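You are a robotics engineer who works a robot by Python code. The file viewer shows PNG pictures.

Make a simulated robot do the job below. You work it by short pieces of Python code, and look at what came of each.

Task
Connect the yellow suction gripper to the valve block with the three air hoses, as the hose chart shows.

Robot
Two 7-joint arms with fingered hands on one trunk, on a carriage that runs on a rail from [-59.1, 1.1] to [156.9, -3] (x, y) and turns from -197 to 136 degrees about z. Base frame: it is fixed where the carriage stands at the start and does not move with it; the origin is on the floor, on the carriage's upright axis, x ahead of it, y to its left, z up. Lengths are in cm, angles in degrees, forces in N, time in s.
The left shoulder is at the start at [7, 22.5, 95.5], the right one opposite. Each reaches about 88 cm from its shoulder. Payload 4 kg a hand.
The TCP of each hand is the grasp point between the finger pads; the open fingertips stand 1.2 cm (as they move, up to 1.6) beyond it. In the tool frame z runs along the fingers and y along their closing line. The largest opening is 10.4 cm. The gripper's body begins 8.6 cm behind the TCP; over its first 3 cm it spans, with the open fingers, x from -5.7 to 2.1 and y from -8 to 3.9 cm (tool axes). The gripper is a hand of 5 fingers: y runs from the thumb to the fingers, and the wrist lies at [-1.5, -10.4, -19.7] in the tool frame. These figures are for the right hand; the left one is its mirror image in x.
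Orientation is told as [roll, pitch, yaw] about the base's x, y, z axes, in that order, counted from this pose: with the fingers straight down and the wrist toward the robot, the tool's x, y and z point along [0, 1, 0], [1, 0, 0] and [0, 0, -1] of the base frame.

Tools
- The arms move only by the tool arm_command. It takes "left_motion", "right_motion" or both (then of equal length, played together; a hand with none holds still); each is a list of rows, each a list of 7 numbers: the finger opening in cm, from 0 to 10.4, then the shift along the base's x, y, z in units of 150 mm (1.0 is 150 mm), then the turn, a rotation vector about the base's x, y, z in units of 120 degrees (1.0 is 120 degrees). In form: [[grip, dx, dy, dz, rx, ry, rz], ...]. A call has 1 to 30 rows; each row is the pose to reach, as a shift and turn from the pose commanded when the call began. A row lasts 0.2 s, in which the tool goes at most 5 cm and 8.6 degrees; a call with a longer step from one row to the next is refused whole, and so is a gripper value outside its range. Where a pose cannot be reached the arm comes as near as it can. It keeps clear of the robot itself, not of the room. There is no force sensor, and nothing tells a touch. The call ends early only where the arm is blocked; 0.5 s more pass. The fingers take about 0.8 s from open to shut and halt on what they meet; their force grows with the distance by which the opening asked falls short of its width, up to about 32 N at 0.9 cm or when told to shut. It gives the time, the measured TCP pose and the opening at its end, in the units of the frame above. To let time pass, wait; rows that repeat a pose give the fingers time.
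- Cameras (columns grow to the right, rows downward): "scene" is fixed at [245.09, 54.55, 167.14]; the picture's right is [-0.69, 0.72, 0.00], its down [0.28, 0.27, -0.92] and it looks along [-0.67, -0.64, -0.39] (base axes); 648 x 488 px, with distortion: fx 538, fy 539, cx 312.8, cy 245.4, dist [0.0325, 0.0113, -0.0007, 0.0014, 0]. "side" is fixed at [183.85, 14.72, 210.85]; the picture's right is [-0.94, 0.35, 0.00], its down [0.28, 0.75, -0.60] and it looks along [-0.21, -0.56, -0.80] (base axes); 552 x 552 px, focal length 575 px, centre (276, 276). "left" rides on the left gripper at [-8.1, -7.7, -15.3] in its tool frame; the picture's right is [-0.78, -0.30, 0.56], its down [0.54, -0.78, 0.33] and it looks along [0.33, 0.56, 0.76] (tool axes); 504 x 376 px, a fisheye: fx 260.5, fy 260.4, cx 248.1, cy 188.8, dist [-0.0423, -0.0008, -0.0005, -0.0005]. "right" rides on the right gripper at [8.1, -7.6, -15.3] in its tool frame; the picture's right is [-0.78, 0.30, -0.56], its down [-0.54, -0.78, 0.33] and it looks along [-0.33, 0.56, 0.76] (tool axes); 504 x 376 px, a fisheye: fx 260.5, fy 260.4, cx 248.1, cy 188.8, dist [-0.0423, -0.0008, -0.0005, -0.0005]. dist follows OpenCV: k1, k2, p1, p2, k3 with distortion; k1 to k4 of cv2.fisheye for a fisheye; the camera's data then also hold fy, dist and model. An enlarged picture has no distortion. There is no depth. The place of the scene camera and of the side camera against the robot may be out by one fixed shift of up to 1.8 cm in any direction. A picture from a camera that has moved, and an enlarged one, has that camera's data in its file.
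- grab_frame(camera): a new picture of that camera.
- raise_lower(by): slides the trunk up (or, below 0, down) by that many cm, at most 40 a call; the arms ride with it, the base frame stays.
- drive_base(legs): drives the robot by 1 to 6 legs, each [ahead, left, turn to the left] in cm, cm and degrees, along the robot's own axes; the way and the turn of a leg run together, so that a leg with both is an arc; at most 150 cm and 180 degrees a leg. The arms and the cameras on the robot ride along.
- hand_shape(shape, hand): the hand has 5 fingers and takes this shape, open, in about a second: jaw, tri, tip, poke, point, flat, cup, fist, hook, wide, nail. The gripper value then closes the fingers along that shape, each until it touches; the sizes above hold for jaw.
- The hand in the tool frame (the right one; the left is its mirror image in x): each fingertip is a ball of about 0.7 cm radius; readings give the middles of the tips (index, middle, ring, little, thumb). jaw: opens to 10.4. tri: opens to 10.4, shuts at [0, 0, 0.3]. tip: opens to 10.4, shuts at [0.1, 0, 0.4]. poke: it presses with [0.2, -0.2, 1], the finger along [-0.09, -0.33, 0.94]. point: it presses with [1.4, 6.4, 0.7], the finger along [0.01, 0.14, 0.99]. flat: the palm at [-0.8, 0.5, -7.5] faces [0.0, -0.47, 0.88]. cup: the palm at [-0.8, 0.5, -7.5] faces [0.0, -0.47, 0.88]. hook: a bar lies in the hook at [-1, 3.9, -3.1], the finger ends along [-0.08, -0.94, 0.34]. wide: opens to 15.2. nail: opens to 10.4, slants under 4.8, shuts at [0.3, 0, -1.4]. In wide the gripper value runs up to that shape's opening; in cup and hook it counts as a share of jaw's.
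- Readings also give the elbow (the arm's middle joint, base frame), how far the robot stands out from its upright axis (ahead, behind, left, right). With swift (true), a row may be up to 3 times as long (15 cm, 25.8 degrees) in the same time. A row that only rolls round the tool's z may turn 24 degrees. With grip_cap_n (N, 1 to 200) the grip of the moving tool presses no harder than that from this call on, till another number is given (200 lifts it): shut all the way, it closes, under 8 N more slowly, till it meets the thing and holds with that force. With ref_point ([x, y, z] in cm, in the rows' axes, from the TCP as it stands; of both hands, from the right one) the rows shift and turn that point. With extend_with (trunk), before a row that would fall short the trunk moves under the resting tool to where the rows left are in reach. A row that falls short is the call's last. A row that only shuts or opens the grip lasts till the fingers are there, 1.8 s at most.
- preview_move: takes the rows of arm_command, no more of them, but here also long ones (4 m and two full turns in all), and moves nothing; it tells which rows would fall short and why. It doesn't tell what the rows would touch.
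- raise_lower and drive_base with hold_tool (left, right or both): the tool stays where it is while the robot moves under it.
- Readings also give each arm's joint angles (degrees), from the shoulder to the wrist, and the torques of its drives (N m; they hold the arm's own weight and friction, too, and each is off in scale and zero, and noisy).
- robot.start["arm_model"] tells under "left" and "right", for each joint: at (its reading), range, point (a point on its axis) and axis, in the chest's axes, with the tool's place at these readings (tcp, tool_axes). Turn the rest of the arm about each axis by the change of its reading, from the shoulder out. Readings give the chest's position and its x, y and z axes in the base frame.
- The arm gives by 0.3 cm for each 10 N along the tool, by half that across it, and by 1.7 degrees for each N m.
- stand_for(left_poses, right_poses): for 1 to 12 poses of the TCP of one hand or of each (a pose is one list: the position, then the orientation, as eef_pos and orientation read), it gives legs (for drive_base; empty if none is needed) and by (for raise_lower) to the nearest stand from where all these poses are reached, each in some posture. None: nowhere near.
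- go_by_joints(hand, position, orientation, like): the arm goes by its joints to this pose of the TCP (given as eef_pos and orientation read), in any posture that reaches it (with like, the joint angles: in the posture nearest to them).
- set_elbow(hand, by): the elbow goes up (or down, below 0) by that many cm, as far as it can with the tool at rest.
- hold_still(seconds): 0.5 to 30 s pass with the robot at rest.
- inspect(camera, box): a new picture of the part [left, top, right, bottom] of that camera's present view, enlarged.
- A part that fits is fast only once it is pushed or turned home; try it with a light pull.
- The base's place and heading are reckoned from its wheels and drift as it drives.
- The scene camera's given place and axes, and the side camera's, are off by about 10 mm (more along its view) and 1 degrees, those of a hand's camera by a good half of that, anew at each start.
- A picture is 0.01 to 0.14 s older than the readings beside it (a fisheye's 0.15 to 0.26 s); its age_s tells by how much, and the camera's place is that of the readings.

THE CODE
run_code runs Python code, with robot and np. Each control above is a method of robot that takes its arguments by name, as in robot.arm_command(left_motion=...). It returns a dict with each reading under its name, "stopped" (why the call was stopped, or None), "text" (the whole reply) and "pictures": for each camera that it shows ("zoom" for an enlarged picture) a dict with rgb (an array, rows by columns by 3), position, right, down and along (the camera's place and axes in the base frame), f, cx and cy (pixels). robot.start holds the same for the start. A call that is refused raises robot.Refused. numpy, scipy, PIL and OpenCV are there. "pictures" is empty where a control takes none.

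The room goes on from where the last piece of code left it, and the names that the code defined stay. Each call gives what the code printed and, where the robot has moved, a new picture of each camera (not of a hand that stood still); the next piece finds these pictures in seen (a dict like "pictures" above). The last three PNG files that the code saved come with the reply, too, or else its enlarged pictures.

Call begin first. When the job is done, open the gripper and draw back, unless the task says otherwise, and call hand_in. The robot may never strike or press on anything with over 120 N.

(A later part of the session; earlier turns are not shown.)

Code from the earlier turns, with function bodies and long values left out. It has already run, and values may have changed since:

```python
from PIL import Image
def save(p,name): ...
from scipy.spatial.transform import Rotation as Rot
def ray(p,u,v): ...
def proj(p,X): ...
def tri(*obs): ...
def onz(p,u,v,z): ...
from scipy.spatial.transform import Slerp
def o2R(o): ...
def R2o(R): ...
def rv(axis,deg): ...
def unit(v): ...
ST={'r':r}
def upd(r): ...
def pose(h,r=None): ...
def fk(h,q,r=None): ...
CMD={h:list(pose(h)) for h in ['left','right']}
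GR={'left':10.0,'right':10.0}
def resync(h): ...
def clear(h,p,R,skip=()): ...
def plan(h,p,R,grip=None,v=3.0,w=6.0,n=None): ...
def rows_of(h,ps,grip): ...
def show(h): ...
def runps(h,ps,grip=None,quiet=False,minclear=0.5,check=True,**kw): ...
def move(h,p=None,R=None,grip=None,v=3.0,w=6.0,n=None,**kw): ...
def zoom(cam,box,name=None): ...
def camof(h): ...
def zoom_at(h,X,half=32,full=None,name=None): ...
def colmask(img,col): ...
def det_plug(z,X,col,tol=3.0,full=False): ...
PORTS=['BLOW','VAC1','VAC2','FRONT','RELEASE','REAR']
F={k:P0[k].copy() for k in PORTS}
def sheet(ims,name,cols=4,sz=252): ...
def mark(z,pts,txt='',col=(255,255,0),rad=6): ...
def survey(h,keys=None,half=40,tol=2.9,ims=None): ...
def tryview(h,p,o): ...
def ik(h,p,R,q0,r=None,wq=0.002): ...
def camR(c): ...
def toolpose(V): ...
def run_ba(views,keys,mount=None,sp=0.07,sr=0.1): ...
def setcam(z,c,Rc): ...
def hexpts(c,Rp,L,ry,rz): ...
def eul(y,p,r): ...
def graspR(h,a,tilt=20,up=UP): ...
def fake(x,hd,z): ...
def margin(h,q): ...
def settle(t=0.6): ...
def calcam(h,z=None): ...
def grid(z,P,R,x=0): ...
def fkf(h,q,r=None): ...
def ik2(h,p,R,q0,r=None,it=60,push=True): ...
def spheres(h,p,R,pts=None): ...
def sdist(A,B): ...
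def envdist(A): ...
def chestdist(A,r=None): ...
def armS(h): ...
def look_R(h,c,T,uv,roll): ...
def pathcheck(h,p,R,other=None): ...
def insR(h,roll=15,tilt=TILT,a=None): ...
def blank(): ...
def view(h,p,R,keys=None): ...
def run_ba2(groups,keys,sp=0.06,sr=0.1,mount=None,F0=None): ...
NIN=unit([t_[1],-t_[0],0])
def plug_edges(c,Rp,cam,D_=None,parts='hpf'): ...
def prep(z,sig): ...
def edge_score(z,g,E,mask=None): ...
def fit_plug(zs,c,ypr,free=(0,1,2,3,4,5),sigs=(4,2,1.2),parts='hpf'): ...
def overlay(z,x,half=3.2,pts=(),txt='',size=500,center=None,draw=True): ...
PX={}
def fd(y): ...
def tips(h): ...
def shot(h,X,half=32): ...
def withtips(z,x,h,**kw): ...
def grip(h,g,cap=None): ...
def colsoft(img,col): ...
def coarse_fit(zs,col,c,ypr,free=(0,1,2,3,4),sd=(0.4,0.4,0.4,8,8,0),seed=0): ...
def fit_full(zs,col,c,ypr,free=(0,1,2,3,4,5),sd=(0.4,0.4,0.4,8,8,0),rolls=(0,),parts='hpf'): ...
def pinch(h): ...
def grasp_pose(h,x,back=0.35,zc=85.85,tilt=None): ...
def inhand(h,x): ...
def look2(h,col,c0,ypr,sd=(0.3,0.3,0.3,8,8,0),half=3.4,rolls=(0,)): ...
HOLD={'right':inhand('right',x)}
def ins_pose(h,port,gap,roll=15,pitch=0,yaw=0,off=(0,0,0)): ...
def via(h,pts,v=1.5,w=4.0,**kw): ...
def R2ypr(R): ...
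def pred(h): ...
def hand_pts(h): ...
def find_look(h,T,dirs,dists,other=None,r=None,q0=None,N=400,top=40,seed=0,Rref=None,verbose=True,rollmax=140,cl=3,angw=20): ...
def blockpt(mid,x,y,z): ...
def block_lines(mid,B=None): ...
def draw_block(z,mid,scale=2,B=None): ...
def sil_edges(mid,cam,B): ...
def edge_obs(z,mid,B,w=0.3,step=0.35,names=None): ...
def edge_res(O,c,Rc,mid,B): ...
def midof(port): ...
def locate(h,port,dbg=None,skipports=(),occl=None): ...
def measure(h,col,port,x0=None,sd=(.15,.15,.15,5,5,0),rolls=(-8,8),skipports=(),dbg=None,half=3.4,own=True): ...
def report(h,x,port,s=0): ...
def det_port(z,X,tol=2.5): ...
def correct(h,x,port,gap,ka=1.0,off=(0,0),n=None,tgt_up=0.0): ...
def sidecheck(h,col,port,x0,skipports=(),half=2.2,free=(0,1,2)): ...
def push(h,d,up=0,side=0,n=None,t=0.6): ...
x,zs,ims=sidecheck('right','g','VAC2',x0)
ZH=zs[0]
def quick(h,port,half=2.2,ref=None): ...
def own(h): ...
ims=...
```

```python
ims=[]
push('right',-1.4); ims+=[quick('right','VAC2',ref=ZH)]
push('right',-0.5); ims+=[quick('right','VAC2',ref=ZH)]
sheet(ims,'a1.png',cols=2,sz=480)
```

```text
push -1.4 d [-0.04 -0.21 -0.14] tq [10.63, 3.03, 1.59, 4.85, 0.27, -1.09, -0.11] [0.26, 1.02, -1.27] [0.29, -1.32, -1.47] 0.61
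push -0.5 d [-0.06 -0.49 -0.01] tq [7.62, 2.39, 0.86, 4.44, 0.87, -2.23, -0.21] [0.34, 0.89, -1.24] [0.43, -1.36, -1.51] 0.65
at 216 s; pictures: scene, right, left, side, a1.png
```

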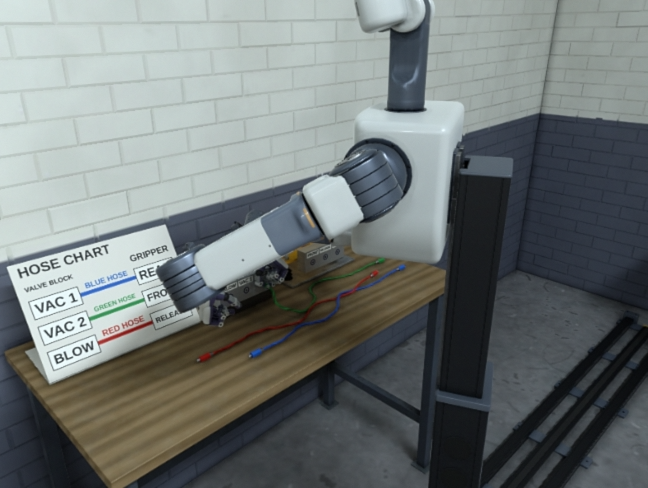

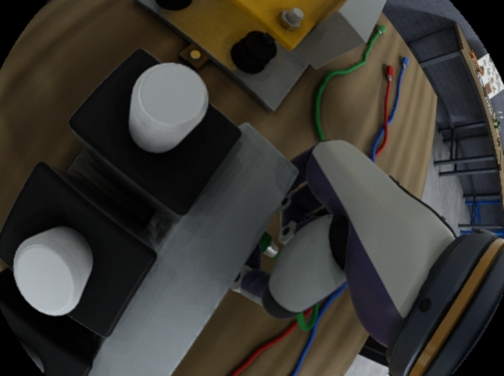

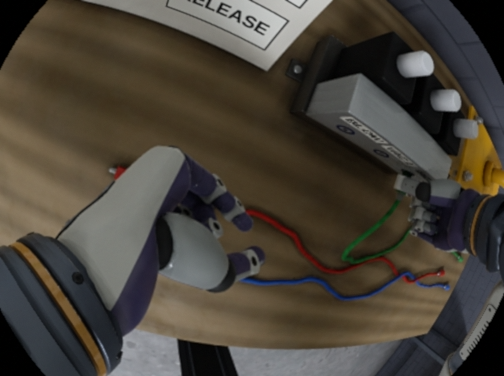

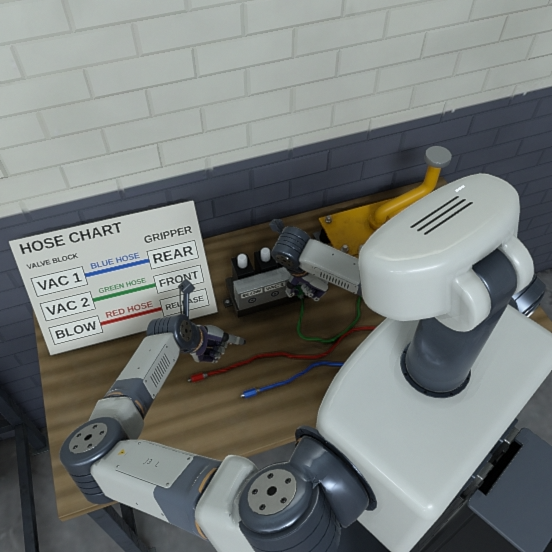

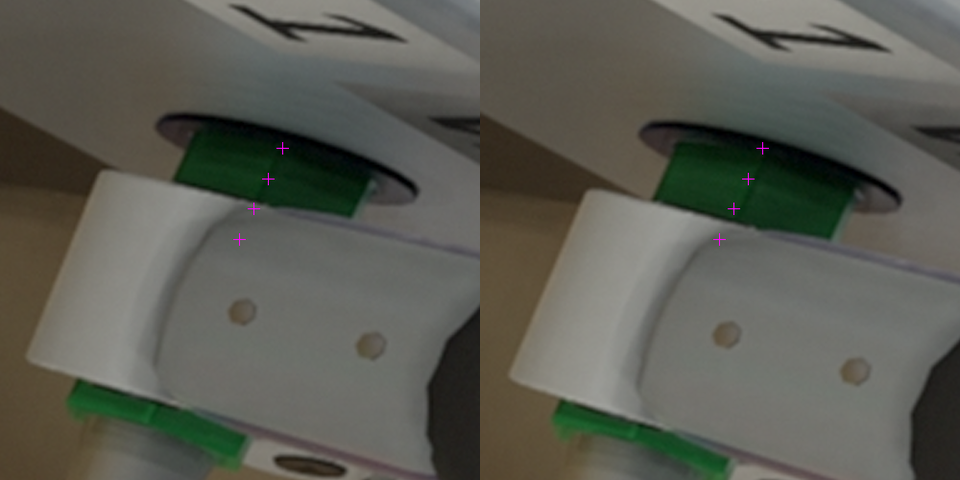

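```python
push('right',0.8)
def release(h):
    grip(h,2.8); settle(0.5); p,R=CMD[h]
    via(h,[(p-NIN*0.4-R[:,2]*1.0,None),(p-NIN*1.5-R[:,2]*3.5,None),(p-NIN*6-R[:,2]*7,None)],check=False,v=1.2); settle()
release('right')
def seated(h,port,col):
    c,Rc,c0=locate(h,port,None,PORTS); z=setcam(zoom_at(h,F[port]-NIN*1.4,32,c0),c,Rc); return z
z1_=seated('left','VAC2','g'); z2_=seated('right','VAC2','g')
x,s=fit_full([z1_,z2_],'g',F['VAC2']-NIN*1.4,[np.degrees(np.arctan2(NIN[1],NIN[0])),0,7],sd=(.1,.1,.1,3,3,0),rolls=(-10,0,10),parts='hf'); report('right',x,'VAC2',s)
sheet([overlay(z,x) for z in (z1_,z2_)],'a1.png',cols=2,sz=600)
```

```text
push 0.8 d [-0.03 -0.02 -0.1 ] tq [12.61, 3.34, 2.7, 5.62, -0.1, 0.06, -0.02] [0.33, 1.1, -1.33] [0.08, -1.26, -1.52] 0.59
grip 2.82 [0.21, 2.1, -1.37] [0.19, -2.17, -1.59] None
right pos [147.8  -54.19  96.95] ori [-1.6, 19.9, -177.4] gap 2.79 | d [-0.06  0.06 -0.03] [-0.15  0.01  0.14] q [18.3, 36.0, -32.0, 105.4, 31.7, -115.1, 144.6] elb [123.55, -36.34, 115.14]
 loc left [ 0.05  0.04 -0.01  0.09 -0.13 -0.15] {'bt': (114, -0.01), 'fr': (31, -0.006), 'tr': (20, 0.004)} []
 loc right [-0.04  0.02  0.05  0.02  0.04  0.02] {'bt': (47, -0.113), 'ft': (70, -0.004), 'tl': (9, 0.002), 'tr': (10, 0.0)} []
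tip rel port: side -0.04 up -0.13 gap -0.78 | axis side -3.9 up -1.2 | roll 6 score 0.89 in tool [6.26 0.11 5.59] [ 0.99  0.13 -0.05]
at 223 s; pictures: scene, right, side, a1.png
```

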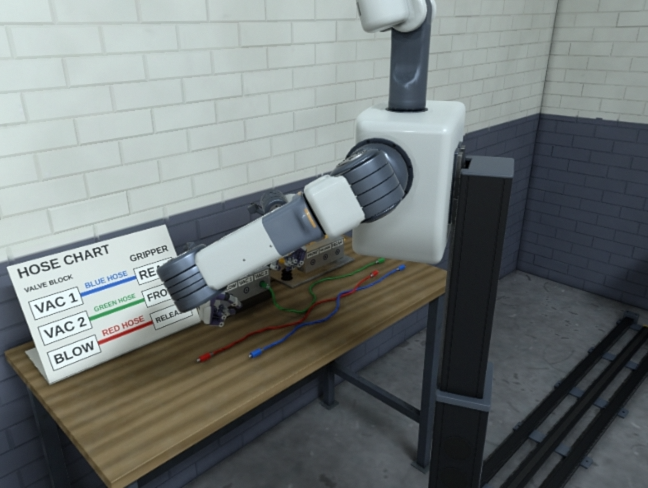

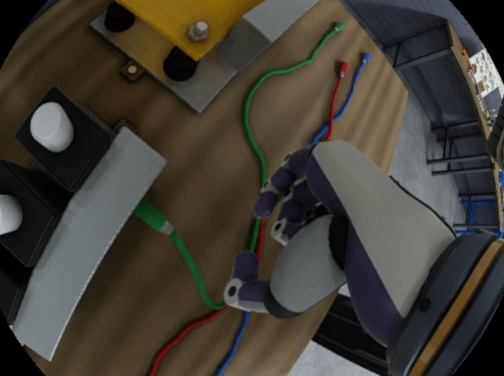

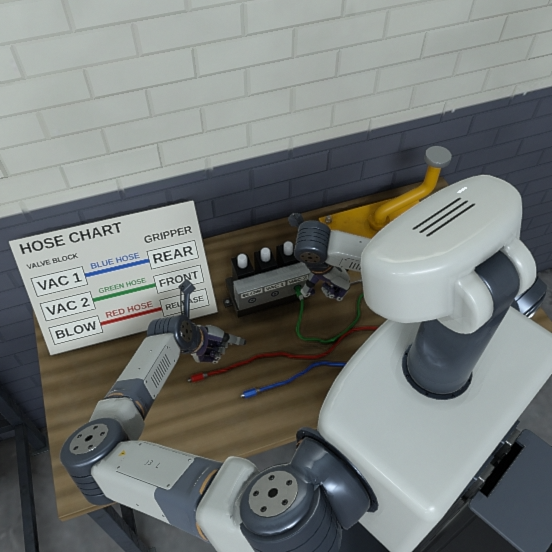

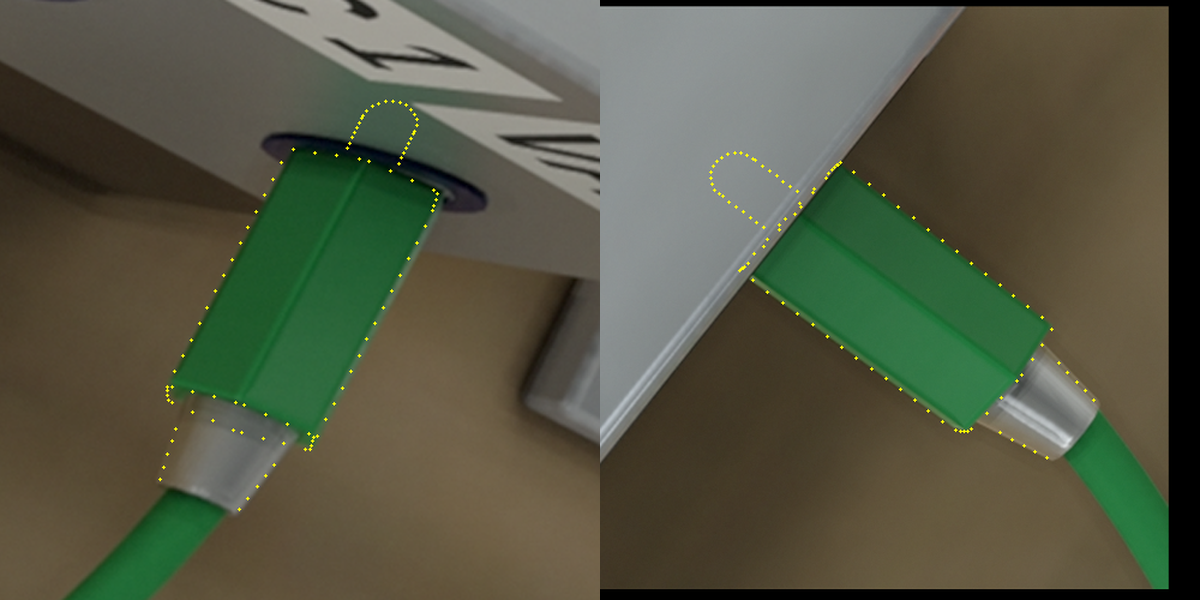

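```python
def nomins(h,port,gap,roll,tilt):
    R=insR(h,roll,tilt); return F[port]-NIN*(gap+2.65)-R@pinch(h),R
def bestik(h,p,R,r,seeds):
    best=None
    for q0 in seeds:
        q,e,pts=ik2(h,p,R,q0,r,it=100); m=margin(h,q)-10*e
        if best is None or m>best[0]: best=(m,q,e,pts)
    return best
seeds=[np.array([25,23,-36,81,13,-110,146.]),np.array([70,30,-80,70,60,-90,130.])]
for st in [None,(154,-80,143),(154,-90,143),(148,-70,143),(154,-65,144)]:
    rr=ST['r'] if st is None else fake(*st)
    for roll,tilt in [(0,10),(5,10),(5,18),(10,10)]:
        out=[]
        for port,gap in [('VAC1',-1.5),('VAC1',3),('BLOW',-1.5)]:
            p,R=nomins('right',port,gap,roll,tilt); m,q,e,pts=bestik('right',p,R,rr,seeds); out.append('m%d e%.1f q6 %d c%d'%(m,e,q[5],chestdist(spheres('right',p,R,pts),rr)))
        print(st,roll,tilt,' | '.join(out))
```

```text
None 0 10 m7 e0.0 q6 -107 c0 | m6 e0.0 q6 -108 c-2 | m5 e0.0 q6 -109 c2
None 5 10 m7 e0.0 q6 -107 c1 | m7 e0.0 q6 -107 c-1 | m6 e0.0 q6 -107 c2
None 5 18 m12 e0.0 q6 -102 c0 | m10 e0.0 q6 -104 c0 | m10 e0.0 q6 -104 c0
None 10 10 m7 e0.0 q6 -107 c3 | m7 e0.0 q6 -107 c0 | m8 e0.0 q6 -106 c3
(154, -80, 143) 0 10 m16 e0.0 q6 -98 c2 | m7 e0.0 q6 -107 c1 | m-26 e1.7 q6 -84 c1
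(154, -80, 143) 5 10 m16 e0.0 q6 -98 c3 | m9 e0.0 q6 -105 c1 | m2 e0.0 q6 -89 c1
(154, -80, 143) 5 18 m17 e0.0 q6 -97 c0 | m12 e0.0 q6 -102 c0 | m7 e0.0 q6 -91 c0
(154, -80, 143) 10 10 m17 e0.0 q6 -97 c3 | m11 e0.0 q6 -103 c1 | m12 e0.0 q6 -90 c2
(154, -90, 143) 0 10 m-55 e4.6 q6 -82 c1 | m7 e0.0 q6 -98 c0 | m-102 e9.3 q6 -76 c1
(154, -90, 143) 5 10 m1 e0.0 q6 -86 c1 | m11 e0.0 q6 -98 c0 | m-93 e8.3 q6 -76 c1
(154, -90, 143) 5 18 m6 e0.0 q6 -89 c0 | m10 e0.0 q6 -97 c-1 | m-116 e10.7 q6 -77 c0
(154, -90, 143) 10 10 m9 e0.0 q6 -87 c1 | m14 e0.0 q6 -97 c1 | m-86 e7.7 q6 -76 c1
(148, -70, 143) 0 10 m13 e0.0 q6 -101 c3 | m6 e0.0 q6 -108 c0 | m-71 e6.2 q6 -85 c1
(148, -70, 143) 5 10 m13 e0.0 q6 -101 c2 | m7 e0.0 q6 -107 c0 | m0 e0.0 q6 -90 c2
(148, -70, 143) 5 18 m15 e0.0 q6 -99 c0 | m11 e0.0 q6 -103 c-1 | m9 e0.0 q6 -92 c1
(148, -70, 143) 10 10 m14 e0.0 q6 -100 c2 | m9 e0.0 q6 -105 c0 | m13 e0.0 q6 -93 c2
(154, -65, 144) 0 10 m9 e0.0 q6 -105 c1 | m8 e0.0 q6 -106 c0 | m11 e0.0 q6 -103 c1
(154, -65, 144) 5 10 m11 e0.0 q6 -103 c2 | m9 e0.0 q6 -105 c0 | m12 e0.0 q6 -102 c2
(154, -65, 144) 5 18 m15 e0.0 q6 -99 c1 | m13 e0.0 q6 -101 c0 | m15 e0.0 q6 -99 c0
(154, -65, 144) 10 10 m12 e0.0 q6 -102 c2 | m10 e0.0 q6 -104 c1 | m13 e0.0 q6 -101 c2
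at 223 s; pictures: none, as the robot has not moved
```

```python
r=upd(robot.raise_lower(by=2.5)); print(r['trunk travel left (down, up)'],r['chest position']); settle(); resync('left'); resync('right')
def preview(h,pts):
    ps=[]; save_=[c.copy() for c in CMD[h]]
    for p,R in pts:
        N,pp=plan(h,p,R,v=4.5,w=8); ps+=pp; CMD[h]=[pp[-1][0],pp[-1][1]]
    CMD[h]=save_; return robot.preview_move(**{h+'_motion':rows_of(h,ps[:30],GR[h])})['text'].split('\n')[0]
for roll,tilt in [(0,10),(3,14),(5,18)]:
    print(roll,tilt,preview('right',[nomins('right','VAC1',3,roll,tilt),nomins('right','VAC1',-2,roll,tilt)]))
xb=PX['bA'].copy(); pb,Rb=grasp_pose('right',xb)
q,e,pts=ik2('right',pb,Rb,np.array([25,20,-60,100,0,-80,100.]),push=False); So=np.vstack([spheres('right',pb,Rb,pts),spheres('right',pb+[0,0,8],Rb,pts+[0,0,4])])
L=find_look('left',xb[:3],(-15,35,20,40),(24,36),other=So,N=1500); print(pathcheck('left',L[0][1],L[0][2]))
```

```text
[-93.1, 0.9] [154.09, -2.98, 143.36]
0 10 every row is in reach
3 14 every row is in reach
5 18 every row is in reach
380 30
look [178.71 -19.99  94.95] [10.67 82.44 15.67] uv [414. 115.] cam [194.34 -27.41 104.75] q [ 40.  63. -97. 104. 113. -38.  78.] [ 5.39 10.76 19.6  40.48] turn 45.0
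look [181.15 -20.71  94.84] [-29.87  77.55 -33.81] uv [402. 105.] cam [194.81 -29.13 106.58] q [ 43.  63. -97. 101. 112. -42.  68.] [ 4.82 11.34 19.55 43.22] turn 32.0
look [183.38 -24.22  95.29] [-79.73  81.62 -93.76] uv [375.  89.] cam [196.99 -35.11 104.86] q [ 43.  53. -90.  82. 124. -62.  49.] [ 4.46  9.89 17.56 39.8 ] turn 34.0
[ 4.76 19.11 11.71]
at 224 s; pictures: scene, right, left, side
```

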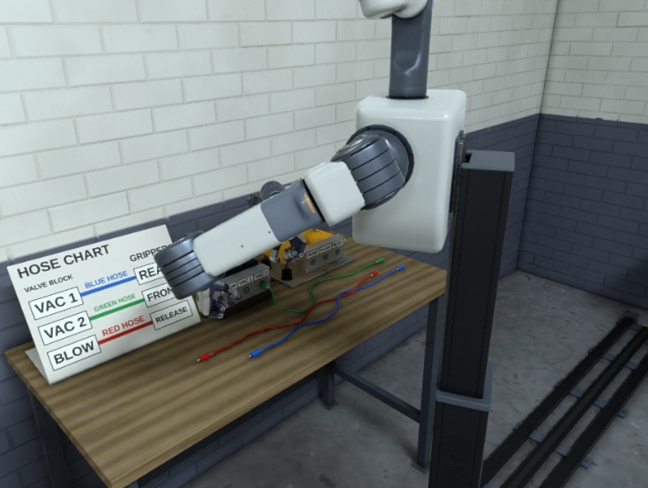

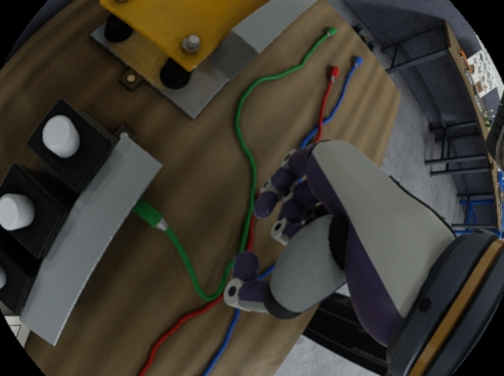

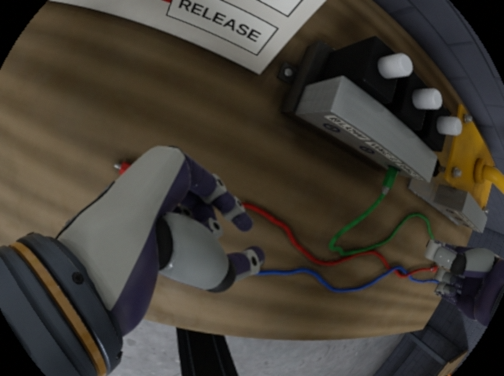

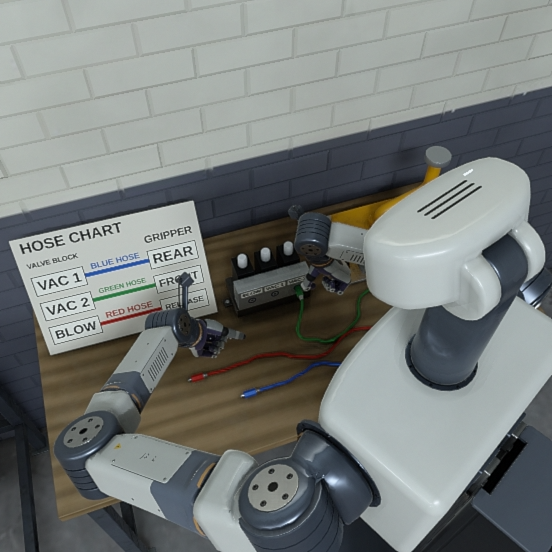

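```python
move('left',L[1][1],L[1][2])
print(pathcheck('right',pb+[0,0,8],Rb))
via('right',[(CMD['right'][0]+[2,4,0],None),(pb+[0,0,10],Rb),(pb+[0,0,2.5],Rb)],v=3,w=7,grip=2.6); settle()
x,zs,ims=look2('right','b',xb[:3],xb[3:],sd=(.4,.4,.1,5,2,0)); sheet(ims,'a1.png',cols=2,sz=600); xb=x.copy()
```

```text
left pos [181.27 -20.96  95.12] ori [-30.5, 77.1, -34.5] gap 1.54 | d [ 0.12 -0.25  0.28] [-0.37 -0.29 -0.07] q [41.9, 62.4, -95.6, 100.6, 111.4, -42.0, 68.0] elb [208.96, 2.2, 130.71]
[ 5.55 13.99  8.17]
Traceback (most recent call last):
  File "code58", line 4, in <module>
    via('right',[(CMD['right'][0]+[2,4,0],None),(pb+[0,0,10],Rb),(pb+[0,0,2.5],Rb)],v=3,w=7,grip=2.6); settle()
    ~~~^^^^^^^^^^^^^^^^^^^^^^^^^^^^^^^^^^^^^^^^^^^^^^^^^^^^^^^^^^^^^^^^^^^^^^^^^^^^^^^^^^^^^^^^^^^^^^
  File "code40", line 8, in via
    CMD[h]=save_; return runps(h,ps,**kw)
                         ~~~~~^^^^^^^^^^^
  File "code8", line 36, in runps
    if c[0]<minclear: raise RuntimeError(f'clearance {c}')
                      ^^^^^^^^^^^^^^^^^^^^^^^^^^^^^^^^^^^^
RuntimeError: clearance (np.float64(0.4), 'tipz', 'table')
at 227 s; pictures: scene, left, side
```

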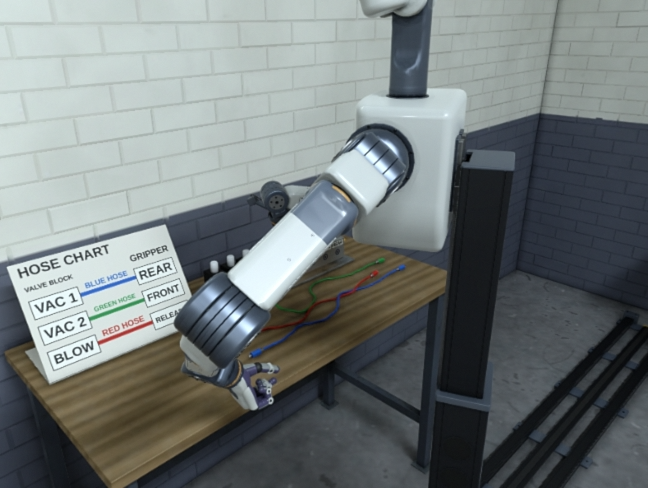

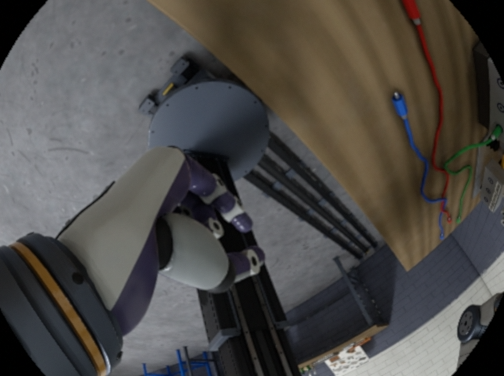

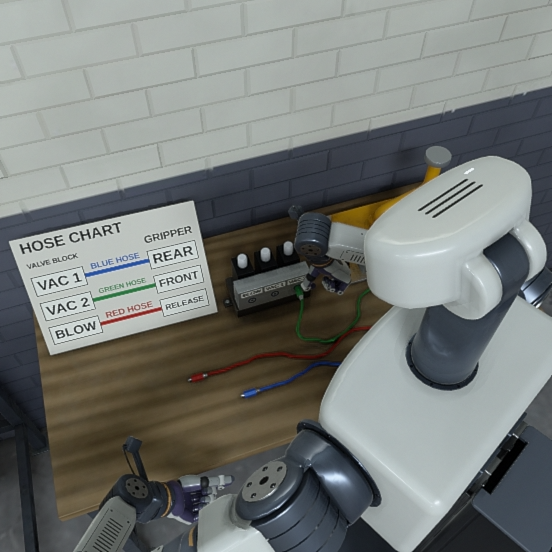

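```python
via('right',[(CMD['right'][0]+[2,4,0],None),(pb+[0,0,10],Rb),(pb+[0,0,3],Rb)],v=3,w=7,grip=2.6); settle()
x,zs,ims=look2('right','b',xb[:3],xb[3:],sd=(.4,.4,.1,5,2,0)); sheet(ims,'a1.png',cols=2,sz=600); xb=x.copy()
```

```text
right pos [169.49 -41.2   87.35] ori [9.5, 0.1, -92.0] gap 2.66 | d [ 0.05  0.08 -0.02] [ 0.12  0.5  -0.06] q [31.8, 19.4, -90.1, 93.4, -5.2, -83.0, 118.9] elb [135.27, -38.34, 115.76]
plug [169.85 -41.42  85.77  -1.41   1.3   -1.78] 0.83 in tool [0.14 0.21 1.62] axis [ 0.98 -0.01  0.19]
at 232 s; pictures: scene, right, side, a1.png
```

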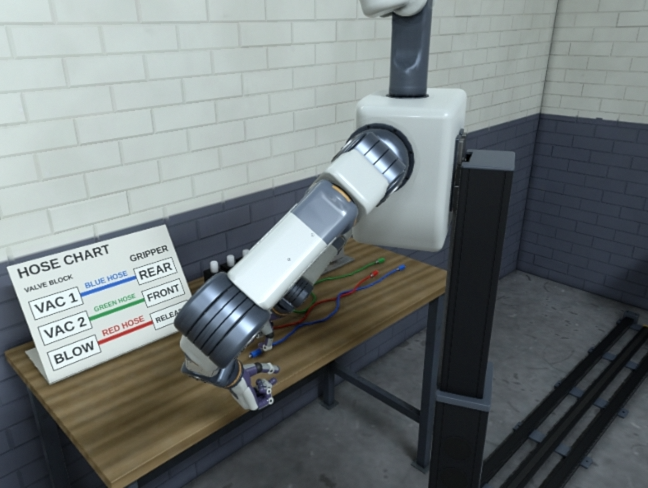

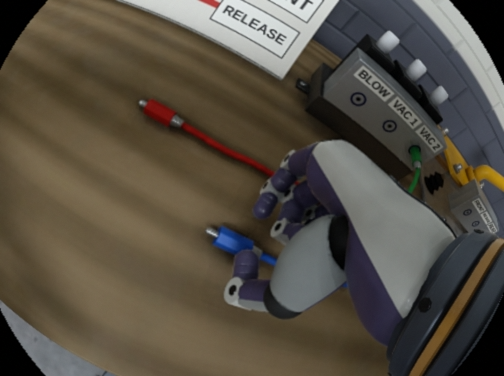

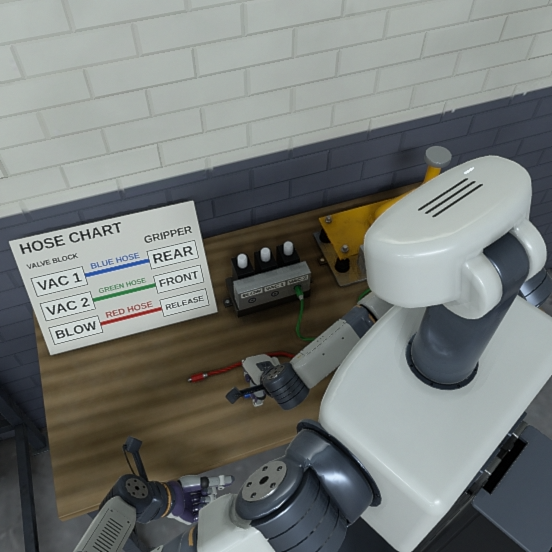

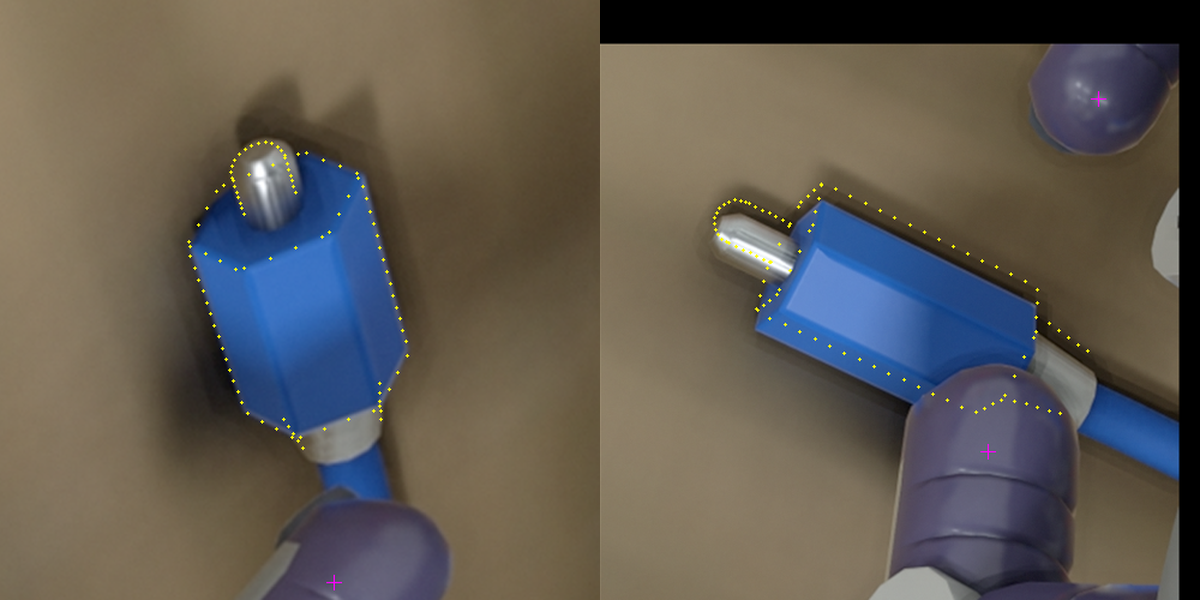

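```python
def own_fit(h,col,x0,sd=(.4,.4,0,6,0,0)):
    z=shot(h,x0[:3],44); x0=x0.copy(); x0[2]=85.71; x0[4]=0
    x,s=fit_full([z],col,x0[:3],x0[3:],free=(0,1,3,5),sd=sd,rolls=(-15,0,15)); print('own fit',x,round(s,2)); return x,z
xb,z=own_fit('right','b',xb); ims=[overlay(z,xb)]
def descend(h,x,tilt=10,back=0.35,steps=(0.5,0.15,0.0,-0.12,-0.24,-0.36)):
    p,R=grasp_pose(h,x,back=back,tilt=tilt)
    move(h,p+[0,0,1.5],R,v=1.0,check=False,quiet=True); settle(0.5); off=pose(h)[0]-CMD[h][0]; p=p-off*[0.5,0.5,0]; T=[]
    for dz in steps:
        move(h,p+[0,0,dz],R,v=0.5,check=False,quiet=True); r=settle(0.5); tq=np.array(r[h+'_joint torques'])
        q=r[h+'_joint angles']; P,RR,pts,ax=fkf(h,q); Jv=np.cross(ax,P-pts)/100; T.append(tq)
        w=1/np.array([.5,.5,.2,.2,.05,.05,.03]); dF=np.linalg.lstsq(Jv*w[:,None],-(tq-T[0])*w,rcond=None)[0]
        print(dz,'d',pose(h)[0]-CMD[h][0],'tips z',np.array(tips(h))[:,2],'F',dF)
        if dF[2]>2.2: break
descend('right',xb)
```

```text
own fit [169.79 -41.26  85.71  -2.     0.     8.04] 1.04
0.5 d [0.04 0.01 0.07] tips z [86.32 86.42] F [0. 0. 0.]
0.15 d [0.1  0.08 0.02] tips z [85.92 86.02] F [-0.17  0.56  0.69]
0.0 d [-0.01  0.02 -0.02] tips z [85.73 85.83] F [-0.17  0.3   0.49]
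-0.12 d [ 0.06 -0.01  0.07] tips z [85.7 85.8] F [-0.39  0.74  1.33]
-0.24 d [0.09 0.08 0.23] tips z [85.74 85.84] F [0.51 0.1  3.5 ]
at 239 s; pictures: scene, right, side, 726_zoom.png
```

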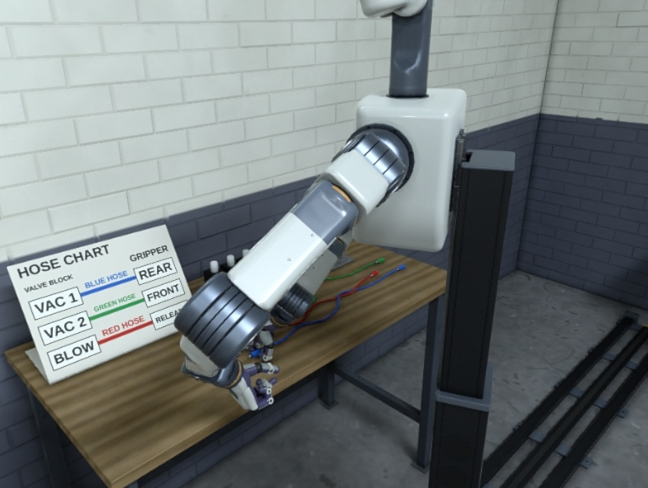

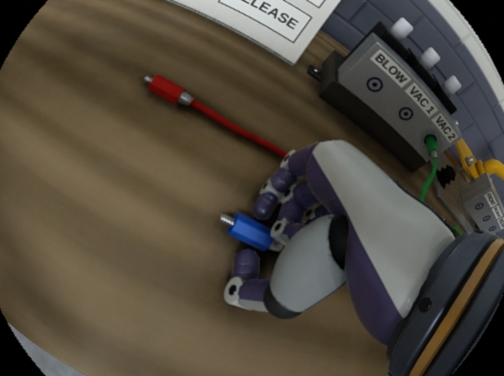

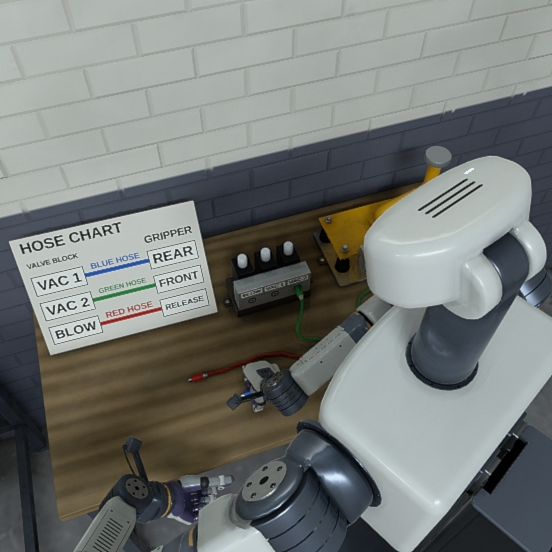

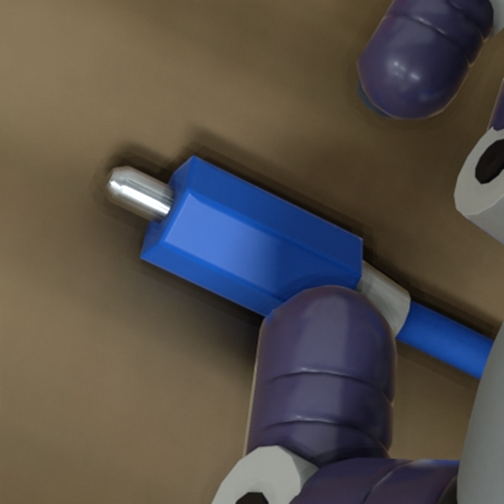

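```python
def lean(h,deg,dz=0.0,n=4):
    p,R=CMD[h]; c=p+R@pinch(h); dR=rv(R[:,1],deg*(1 if h=='right' else -1)); a=R[:,0]*(1 if h=='right' else -1)
    assert np.sign((dR@R[:,2]-R[:,2])@a)==np.sign(deg)
    move(h,c+dR@(p-c)+[0,0,dz],dR@R,n=n,check=False,quiet=True)
move('right',CMD['right'][0]+[0,0,0.08],None,n=1,check=False,quiet=True)
grip('right',0,5); settle(0.5)
lean('right',8,dz=0.2); settle(0.5)
grip('right',0,14)
move('right',CMD['right'][0]+[0,0,1.8],None,n=3,check=False); r=settle(1); print(r['right_fingertips'],r['right_finger_gap'])
ti,tt=tips('right'); x,zs,ims=look2('right','b',(ti+tt)/2+[0.35,0,-0.1],xb[3:],rolls=(-10,10)); sheet(ims,'a1.png',cols=2,sz=600)
```

```text
grip 1.38 [0.29, 1.23, -1.43] [0.17, -1.57, -1.56] None
grip 0.96 [0.32, 1.07, -1.35] [0.23, -1.41, -1.48] None
right pos [169.79 -41.46  86.11] ori [17.6, 0.0, -92.0] gap 0.92 | d [ 0.13 -0.14 -0.11] [0.01 0.4  0.  ] q [29.9, 22.0, -91.0, 92.5, -11.2, -74.4, 126.4] elb [133.58, -37.99, 115.67]
[[0.32, 1.07, -1.35], [-0.76, -0.19, -5.86], [-2.5, -0.52, -6.53], [-3.71, -0.48, -7.1], [0.23, -1.41, -1.48]] 0.92
plug [170.03 -41.29  87.68   0.02  -4.08 -13.56] 0.78 in tool [ 0.7  -0.18 -1.46] axis [ 0.97 -0.04  0.23]
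at 245 s; pictures: scene, right, side, a1.png
```

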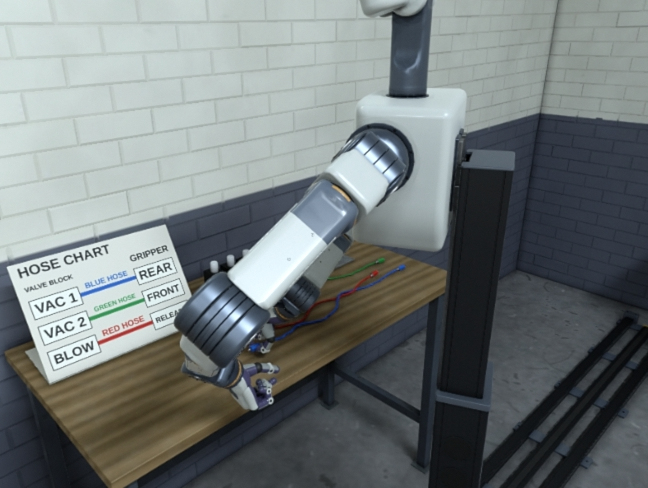

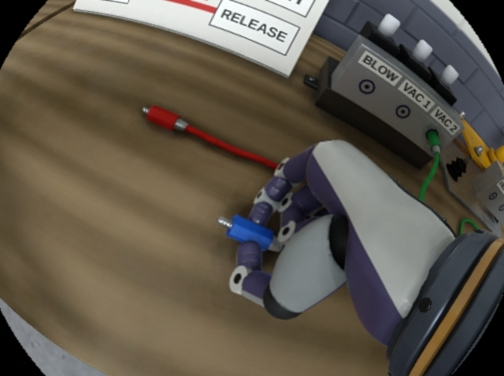

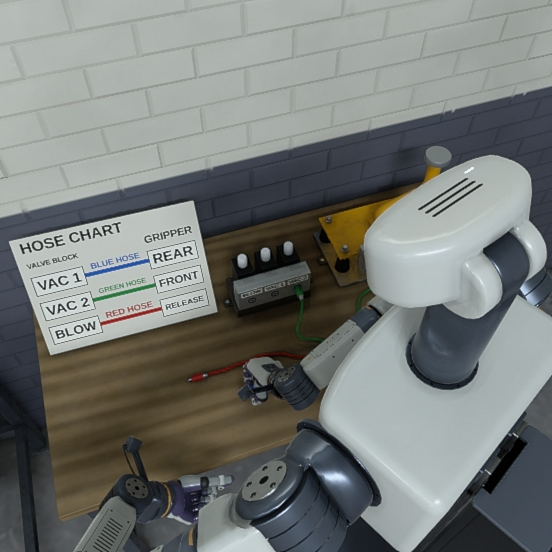

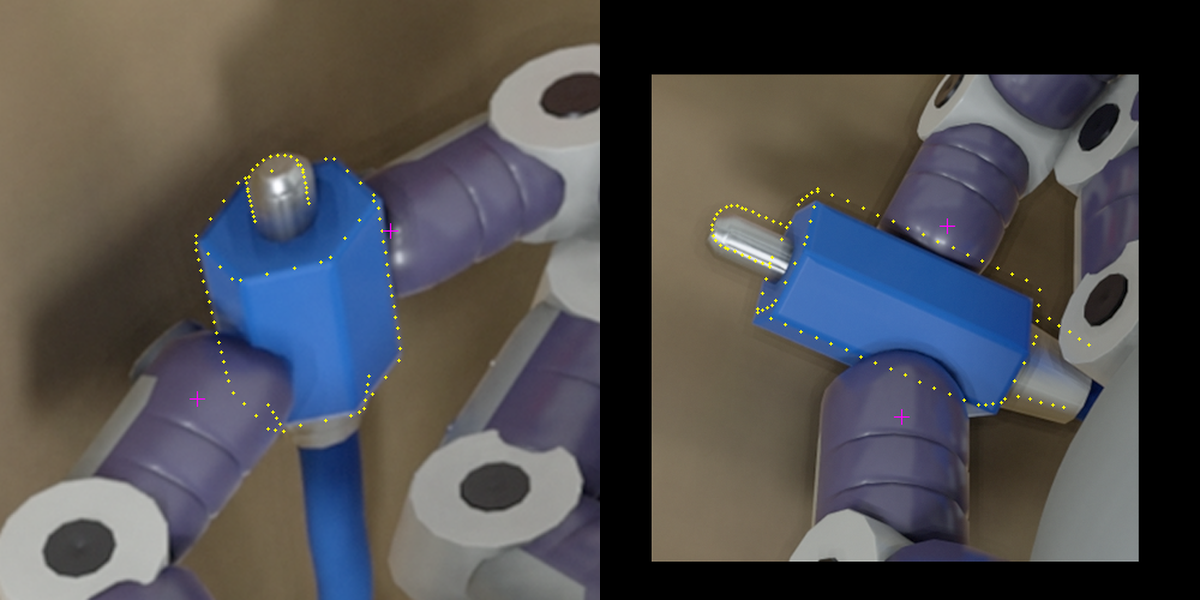

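```python
HOLD['right']=inhand('right',x)
p,R=ins_pose('right','VAC1',4,3); sl=Slerp([0,1],Rot.from_matrix([CMD['right'][1],R]))
path=[(CMD['right'][0]+[-0.5,0,3],None),(np.array([164,-46,92.]),sl(0.45).as_matrix()),(p+[1.5,3,0.5],sl(0.9).as_matrix()),(p,R)]
print(preview('right',path+[ins_pose('right','VAC1',-2,3)]))
via('right',path,check=False); r=settle(); print(r['right_fingertips'])
def other_for(h,port,roll):
    p,R=ins_pose(h,port,-1,roll); q,e,pts=ik2(h,p,R,ST['r'][h+'_joint angles'],push=False); S=spheres(h,p,R,pts)
    return np.vstack([S,armS(h),spheres(h,p-NIN*6+[0,0,7],R)])
L=find_look('left',F['VAC1']-NIN*0.5,(9,14,28,42),(24,38),other=other_for('right','VAC1',3),N=3000,top=80)
for l in L[:3]: print(pathcheck('left',l[1],l[2]))
```

```text
every row is in reach
right pos [155.83 -55.14  89.97] ori [13.3, 3.2, 177.0] gap 0.9 | d [ 0.02  0.07 -0.  ] [ 0.1  -0.11  0.04] q [26.2, 15.0, -50.1, 76.5, 6.1, -112.1, 161.0] elb [136.73, -35.96, 114.24]
[[0.32, 1.07, -1.35], [-0.76, -0.19, -5.86], [-2.5, -0.52, -6.53], [-3.71, -0.48, -7.1], [0.25, -1.43, -1.48]]
331 78
look [178.01 -50.69  95.25] [-20.01  53.14 -15.33] uv [407. 280.] cam [186.62 -55.67 112.47] q [ 63.  25. -99.  75.  83. -46. 112.] [ 7.17  7.79 12.04 47.95] turn 26.0
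look [175.46 -47.02  94.48] [-38.13  62.89 -49.09] uv [420. 182.] cam [185.94 -54.22 109.77] q [ 55.  25. -91.  66. 104. -50.  71.] [ 5.35  7.75 11.41 46.42] turn 17.0
look [177.39 -49.71  94.01] [-17.9   55.7   -8.79] uv [405. 287.] cam [187.07 -54.42 110.72] q [  61.   26. -100.   75.   82.  -44.  118.] [ 5.68  8.22 12.04 47.21] turn 26.0
[ 4.79  7.79 12.04]
[ 4.65  7.75 11.44]
[ 4.67  8.22 12.04]
at 252 s; pictures: scene, right, side
```

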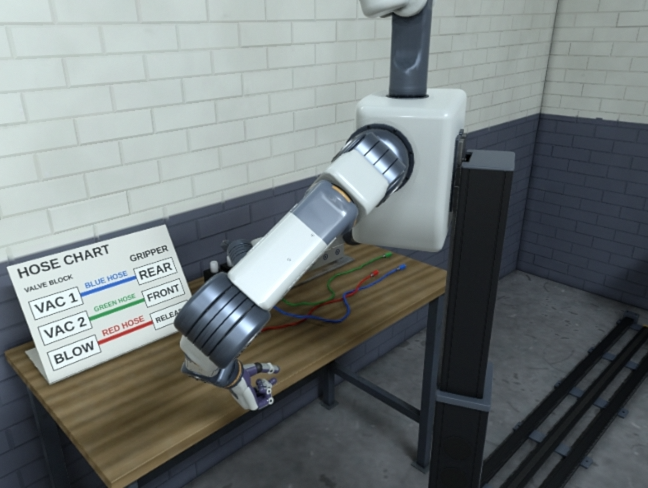

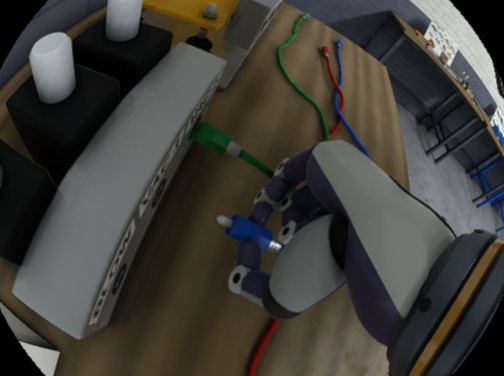

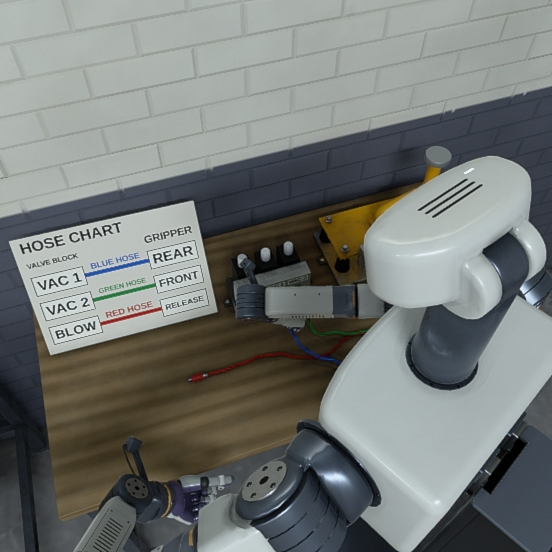

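```python
move('left',L[1][1]+[1,0,0.5],L[1][2]); settle()
x,zs,ims=measure('right','b','VAC1',sd=(.3,.3,.3,8,8,0),rolls=(-15,0,15),skipports=('VAC2',)); sheet(ims,'a1.png',cols=2,sz=600)
```

```text
left pos [176.61 -47.06  95.03] ori [-37.9, 62.7, -48.9] gap 1.54 | d [ 0.15 -0.04  0.05] [-0.08 -0.21 -0.01] q [55.8, 26.4, -91.4, 66.6, 105.3, -50.4, 70.5] elb [200.22, -17.39, 126.13]
 loc left [ 0.02  0.08 -0.03  0.12 -0.13 -0.02] {'bt': (182, -0.009), 'fr': (50, -0.002), 'tr': (30, 0.004)} [('BLOW', 0.006)]
 loc right [-0.09  0.05  0.13 -0.   -0.04  0.07] {'bt': (64, -0.015), 'fl': (20, -0.007), 'fr': (34, -0.003), 'tl': (10, -0.011), 'tr': (6, 0.129)} [('BLOW', 0.038), ('VAC1', 0.006)]
tip rel port: side -0.27 up 0.07 gap 4.16 | axis side -1.8 up 4.1 | roll -8 score 0.84 in tool [ 0.61  0.02 -1.4 ] [ 0.99 -0.    0.16]
at 255 s; pictures: scene, left, side, a1.png
```

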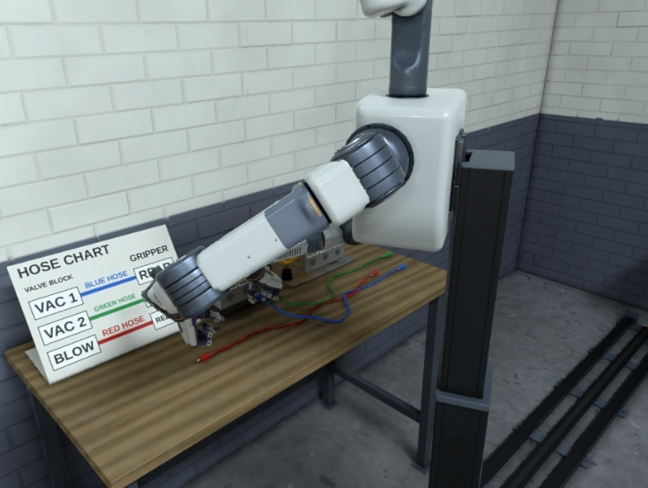

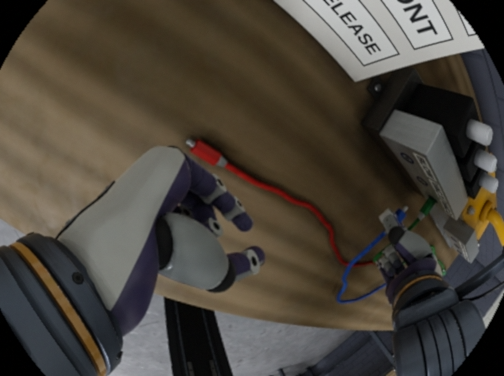

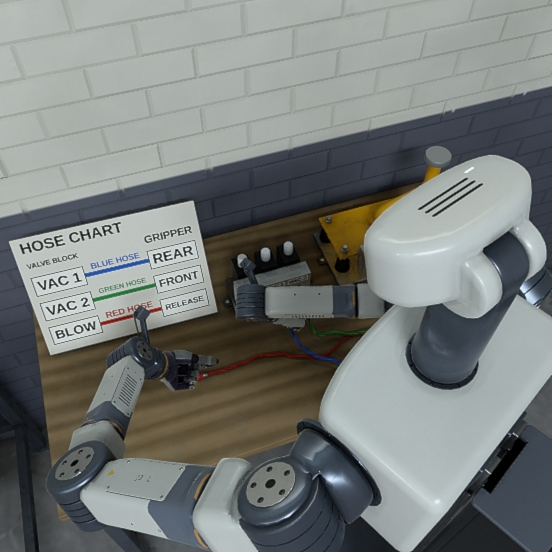

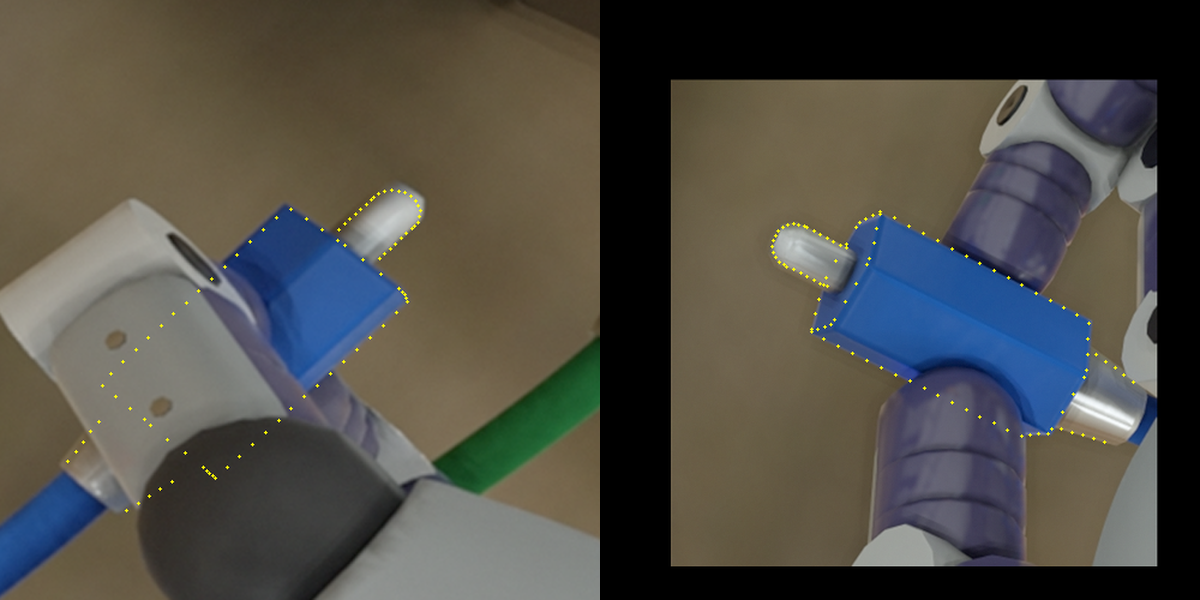

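```python
x0=correct('right',x,'VAC1',1.3)
x,zs,ims=measure('right','b','VAC1',x0,skipports=('VAC2',)); sheet(ims,'a1.png',cols=2,sz=600); print(ST['r']['right_fingertips'])
```

```text
right pos [155.96 -57.9   90.03] ori [8.8, 3.1, 178.5] gap 0.8 | d [ 0.01  0.06 -0.06] [ 0.45 -0.1  -0.06] q [30.4, 14.1, -48.5, 69.6, 9.1, -109.8, 154.1] elb [138.17, -37.88, 115.46]
 loc left [ 0.04  0.09 -0.03  0.12 -0.11 -0.13] {'bt': (181, -0.009), 'fr': (51, -0.005), 'tr': (30, 0.004)} [('BLOW', 0.003)]
 loc right [ 0.03  0.08  0.04  0.06 -0.08  0.01] {'bt': (52, -0.014), 'ft': (73, -0.007), 'tl': (10, 0.001), 'tr': (13, 0.001)} []
tip rel port: side 0.21 up -0.03 gap 1.30 | axis side 0.6 up 0.7 | roll -7 score 0.81 in tool [ 0.63 -0.17 -1.37] [ 0.99 -0.02  0.14]
[[0.38, 1.06, -1.21], [-0.76, -0.19, -5.86], [-2.5, -0.52, -6.53], [-3.71, -0.48, -7.1], [0.25, -1.43, -1.48]]
at 257 s; pictures: scene, right, side, a1.png
```

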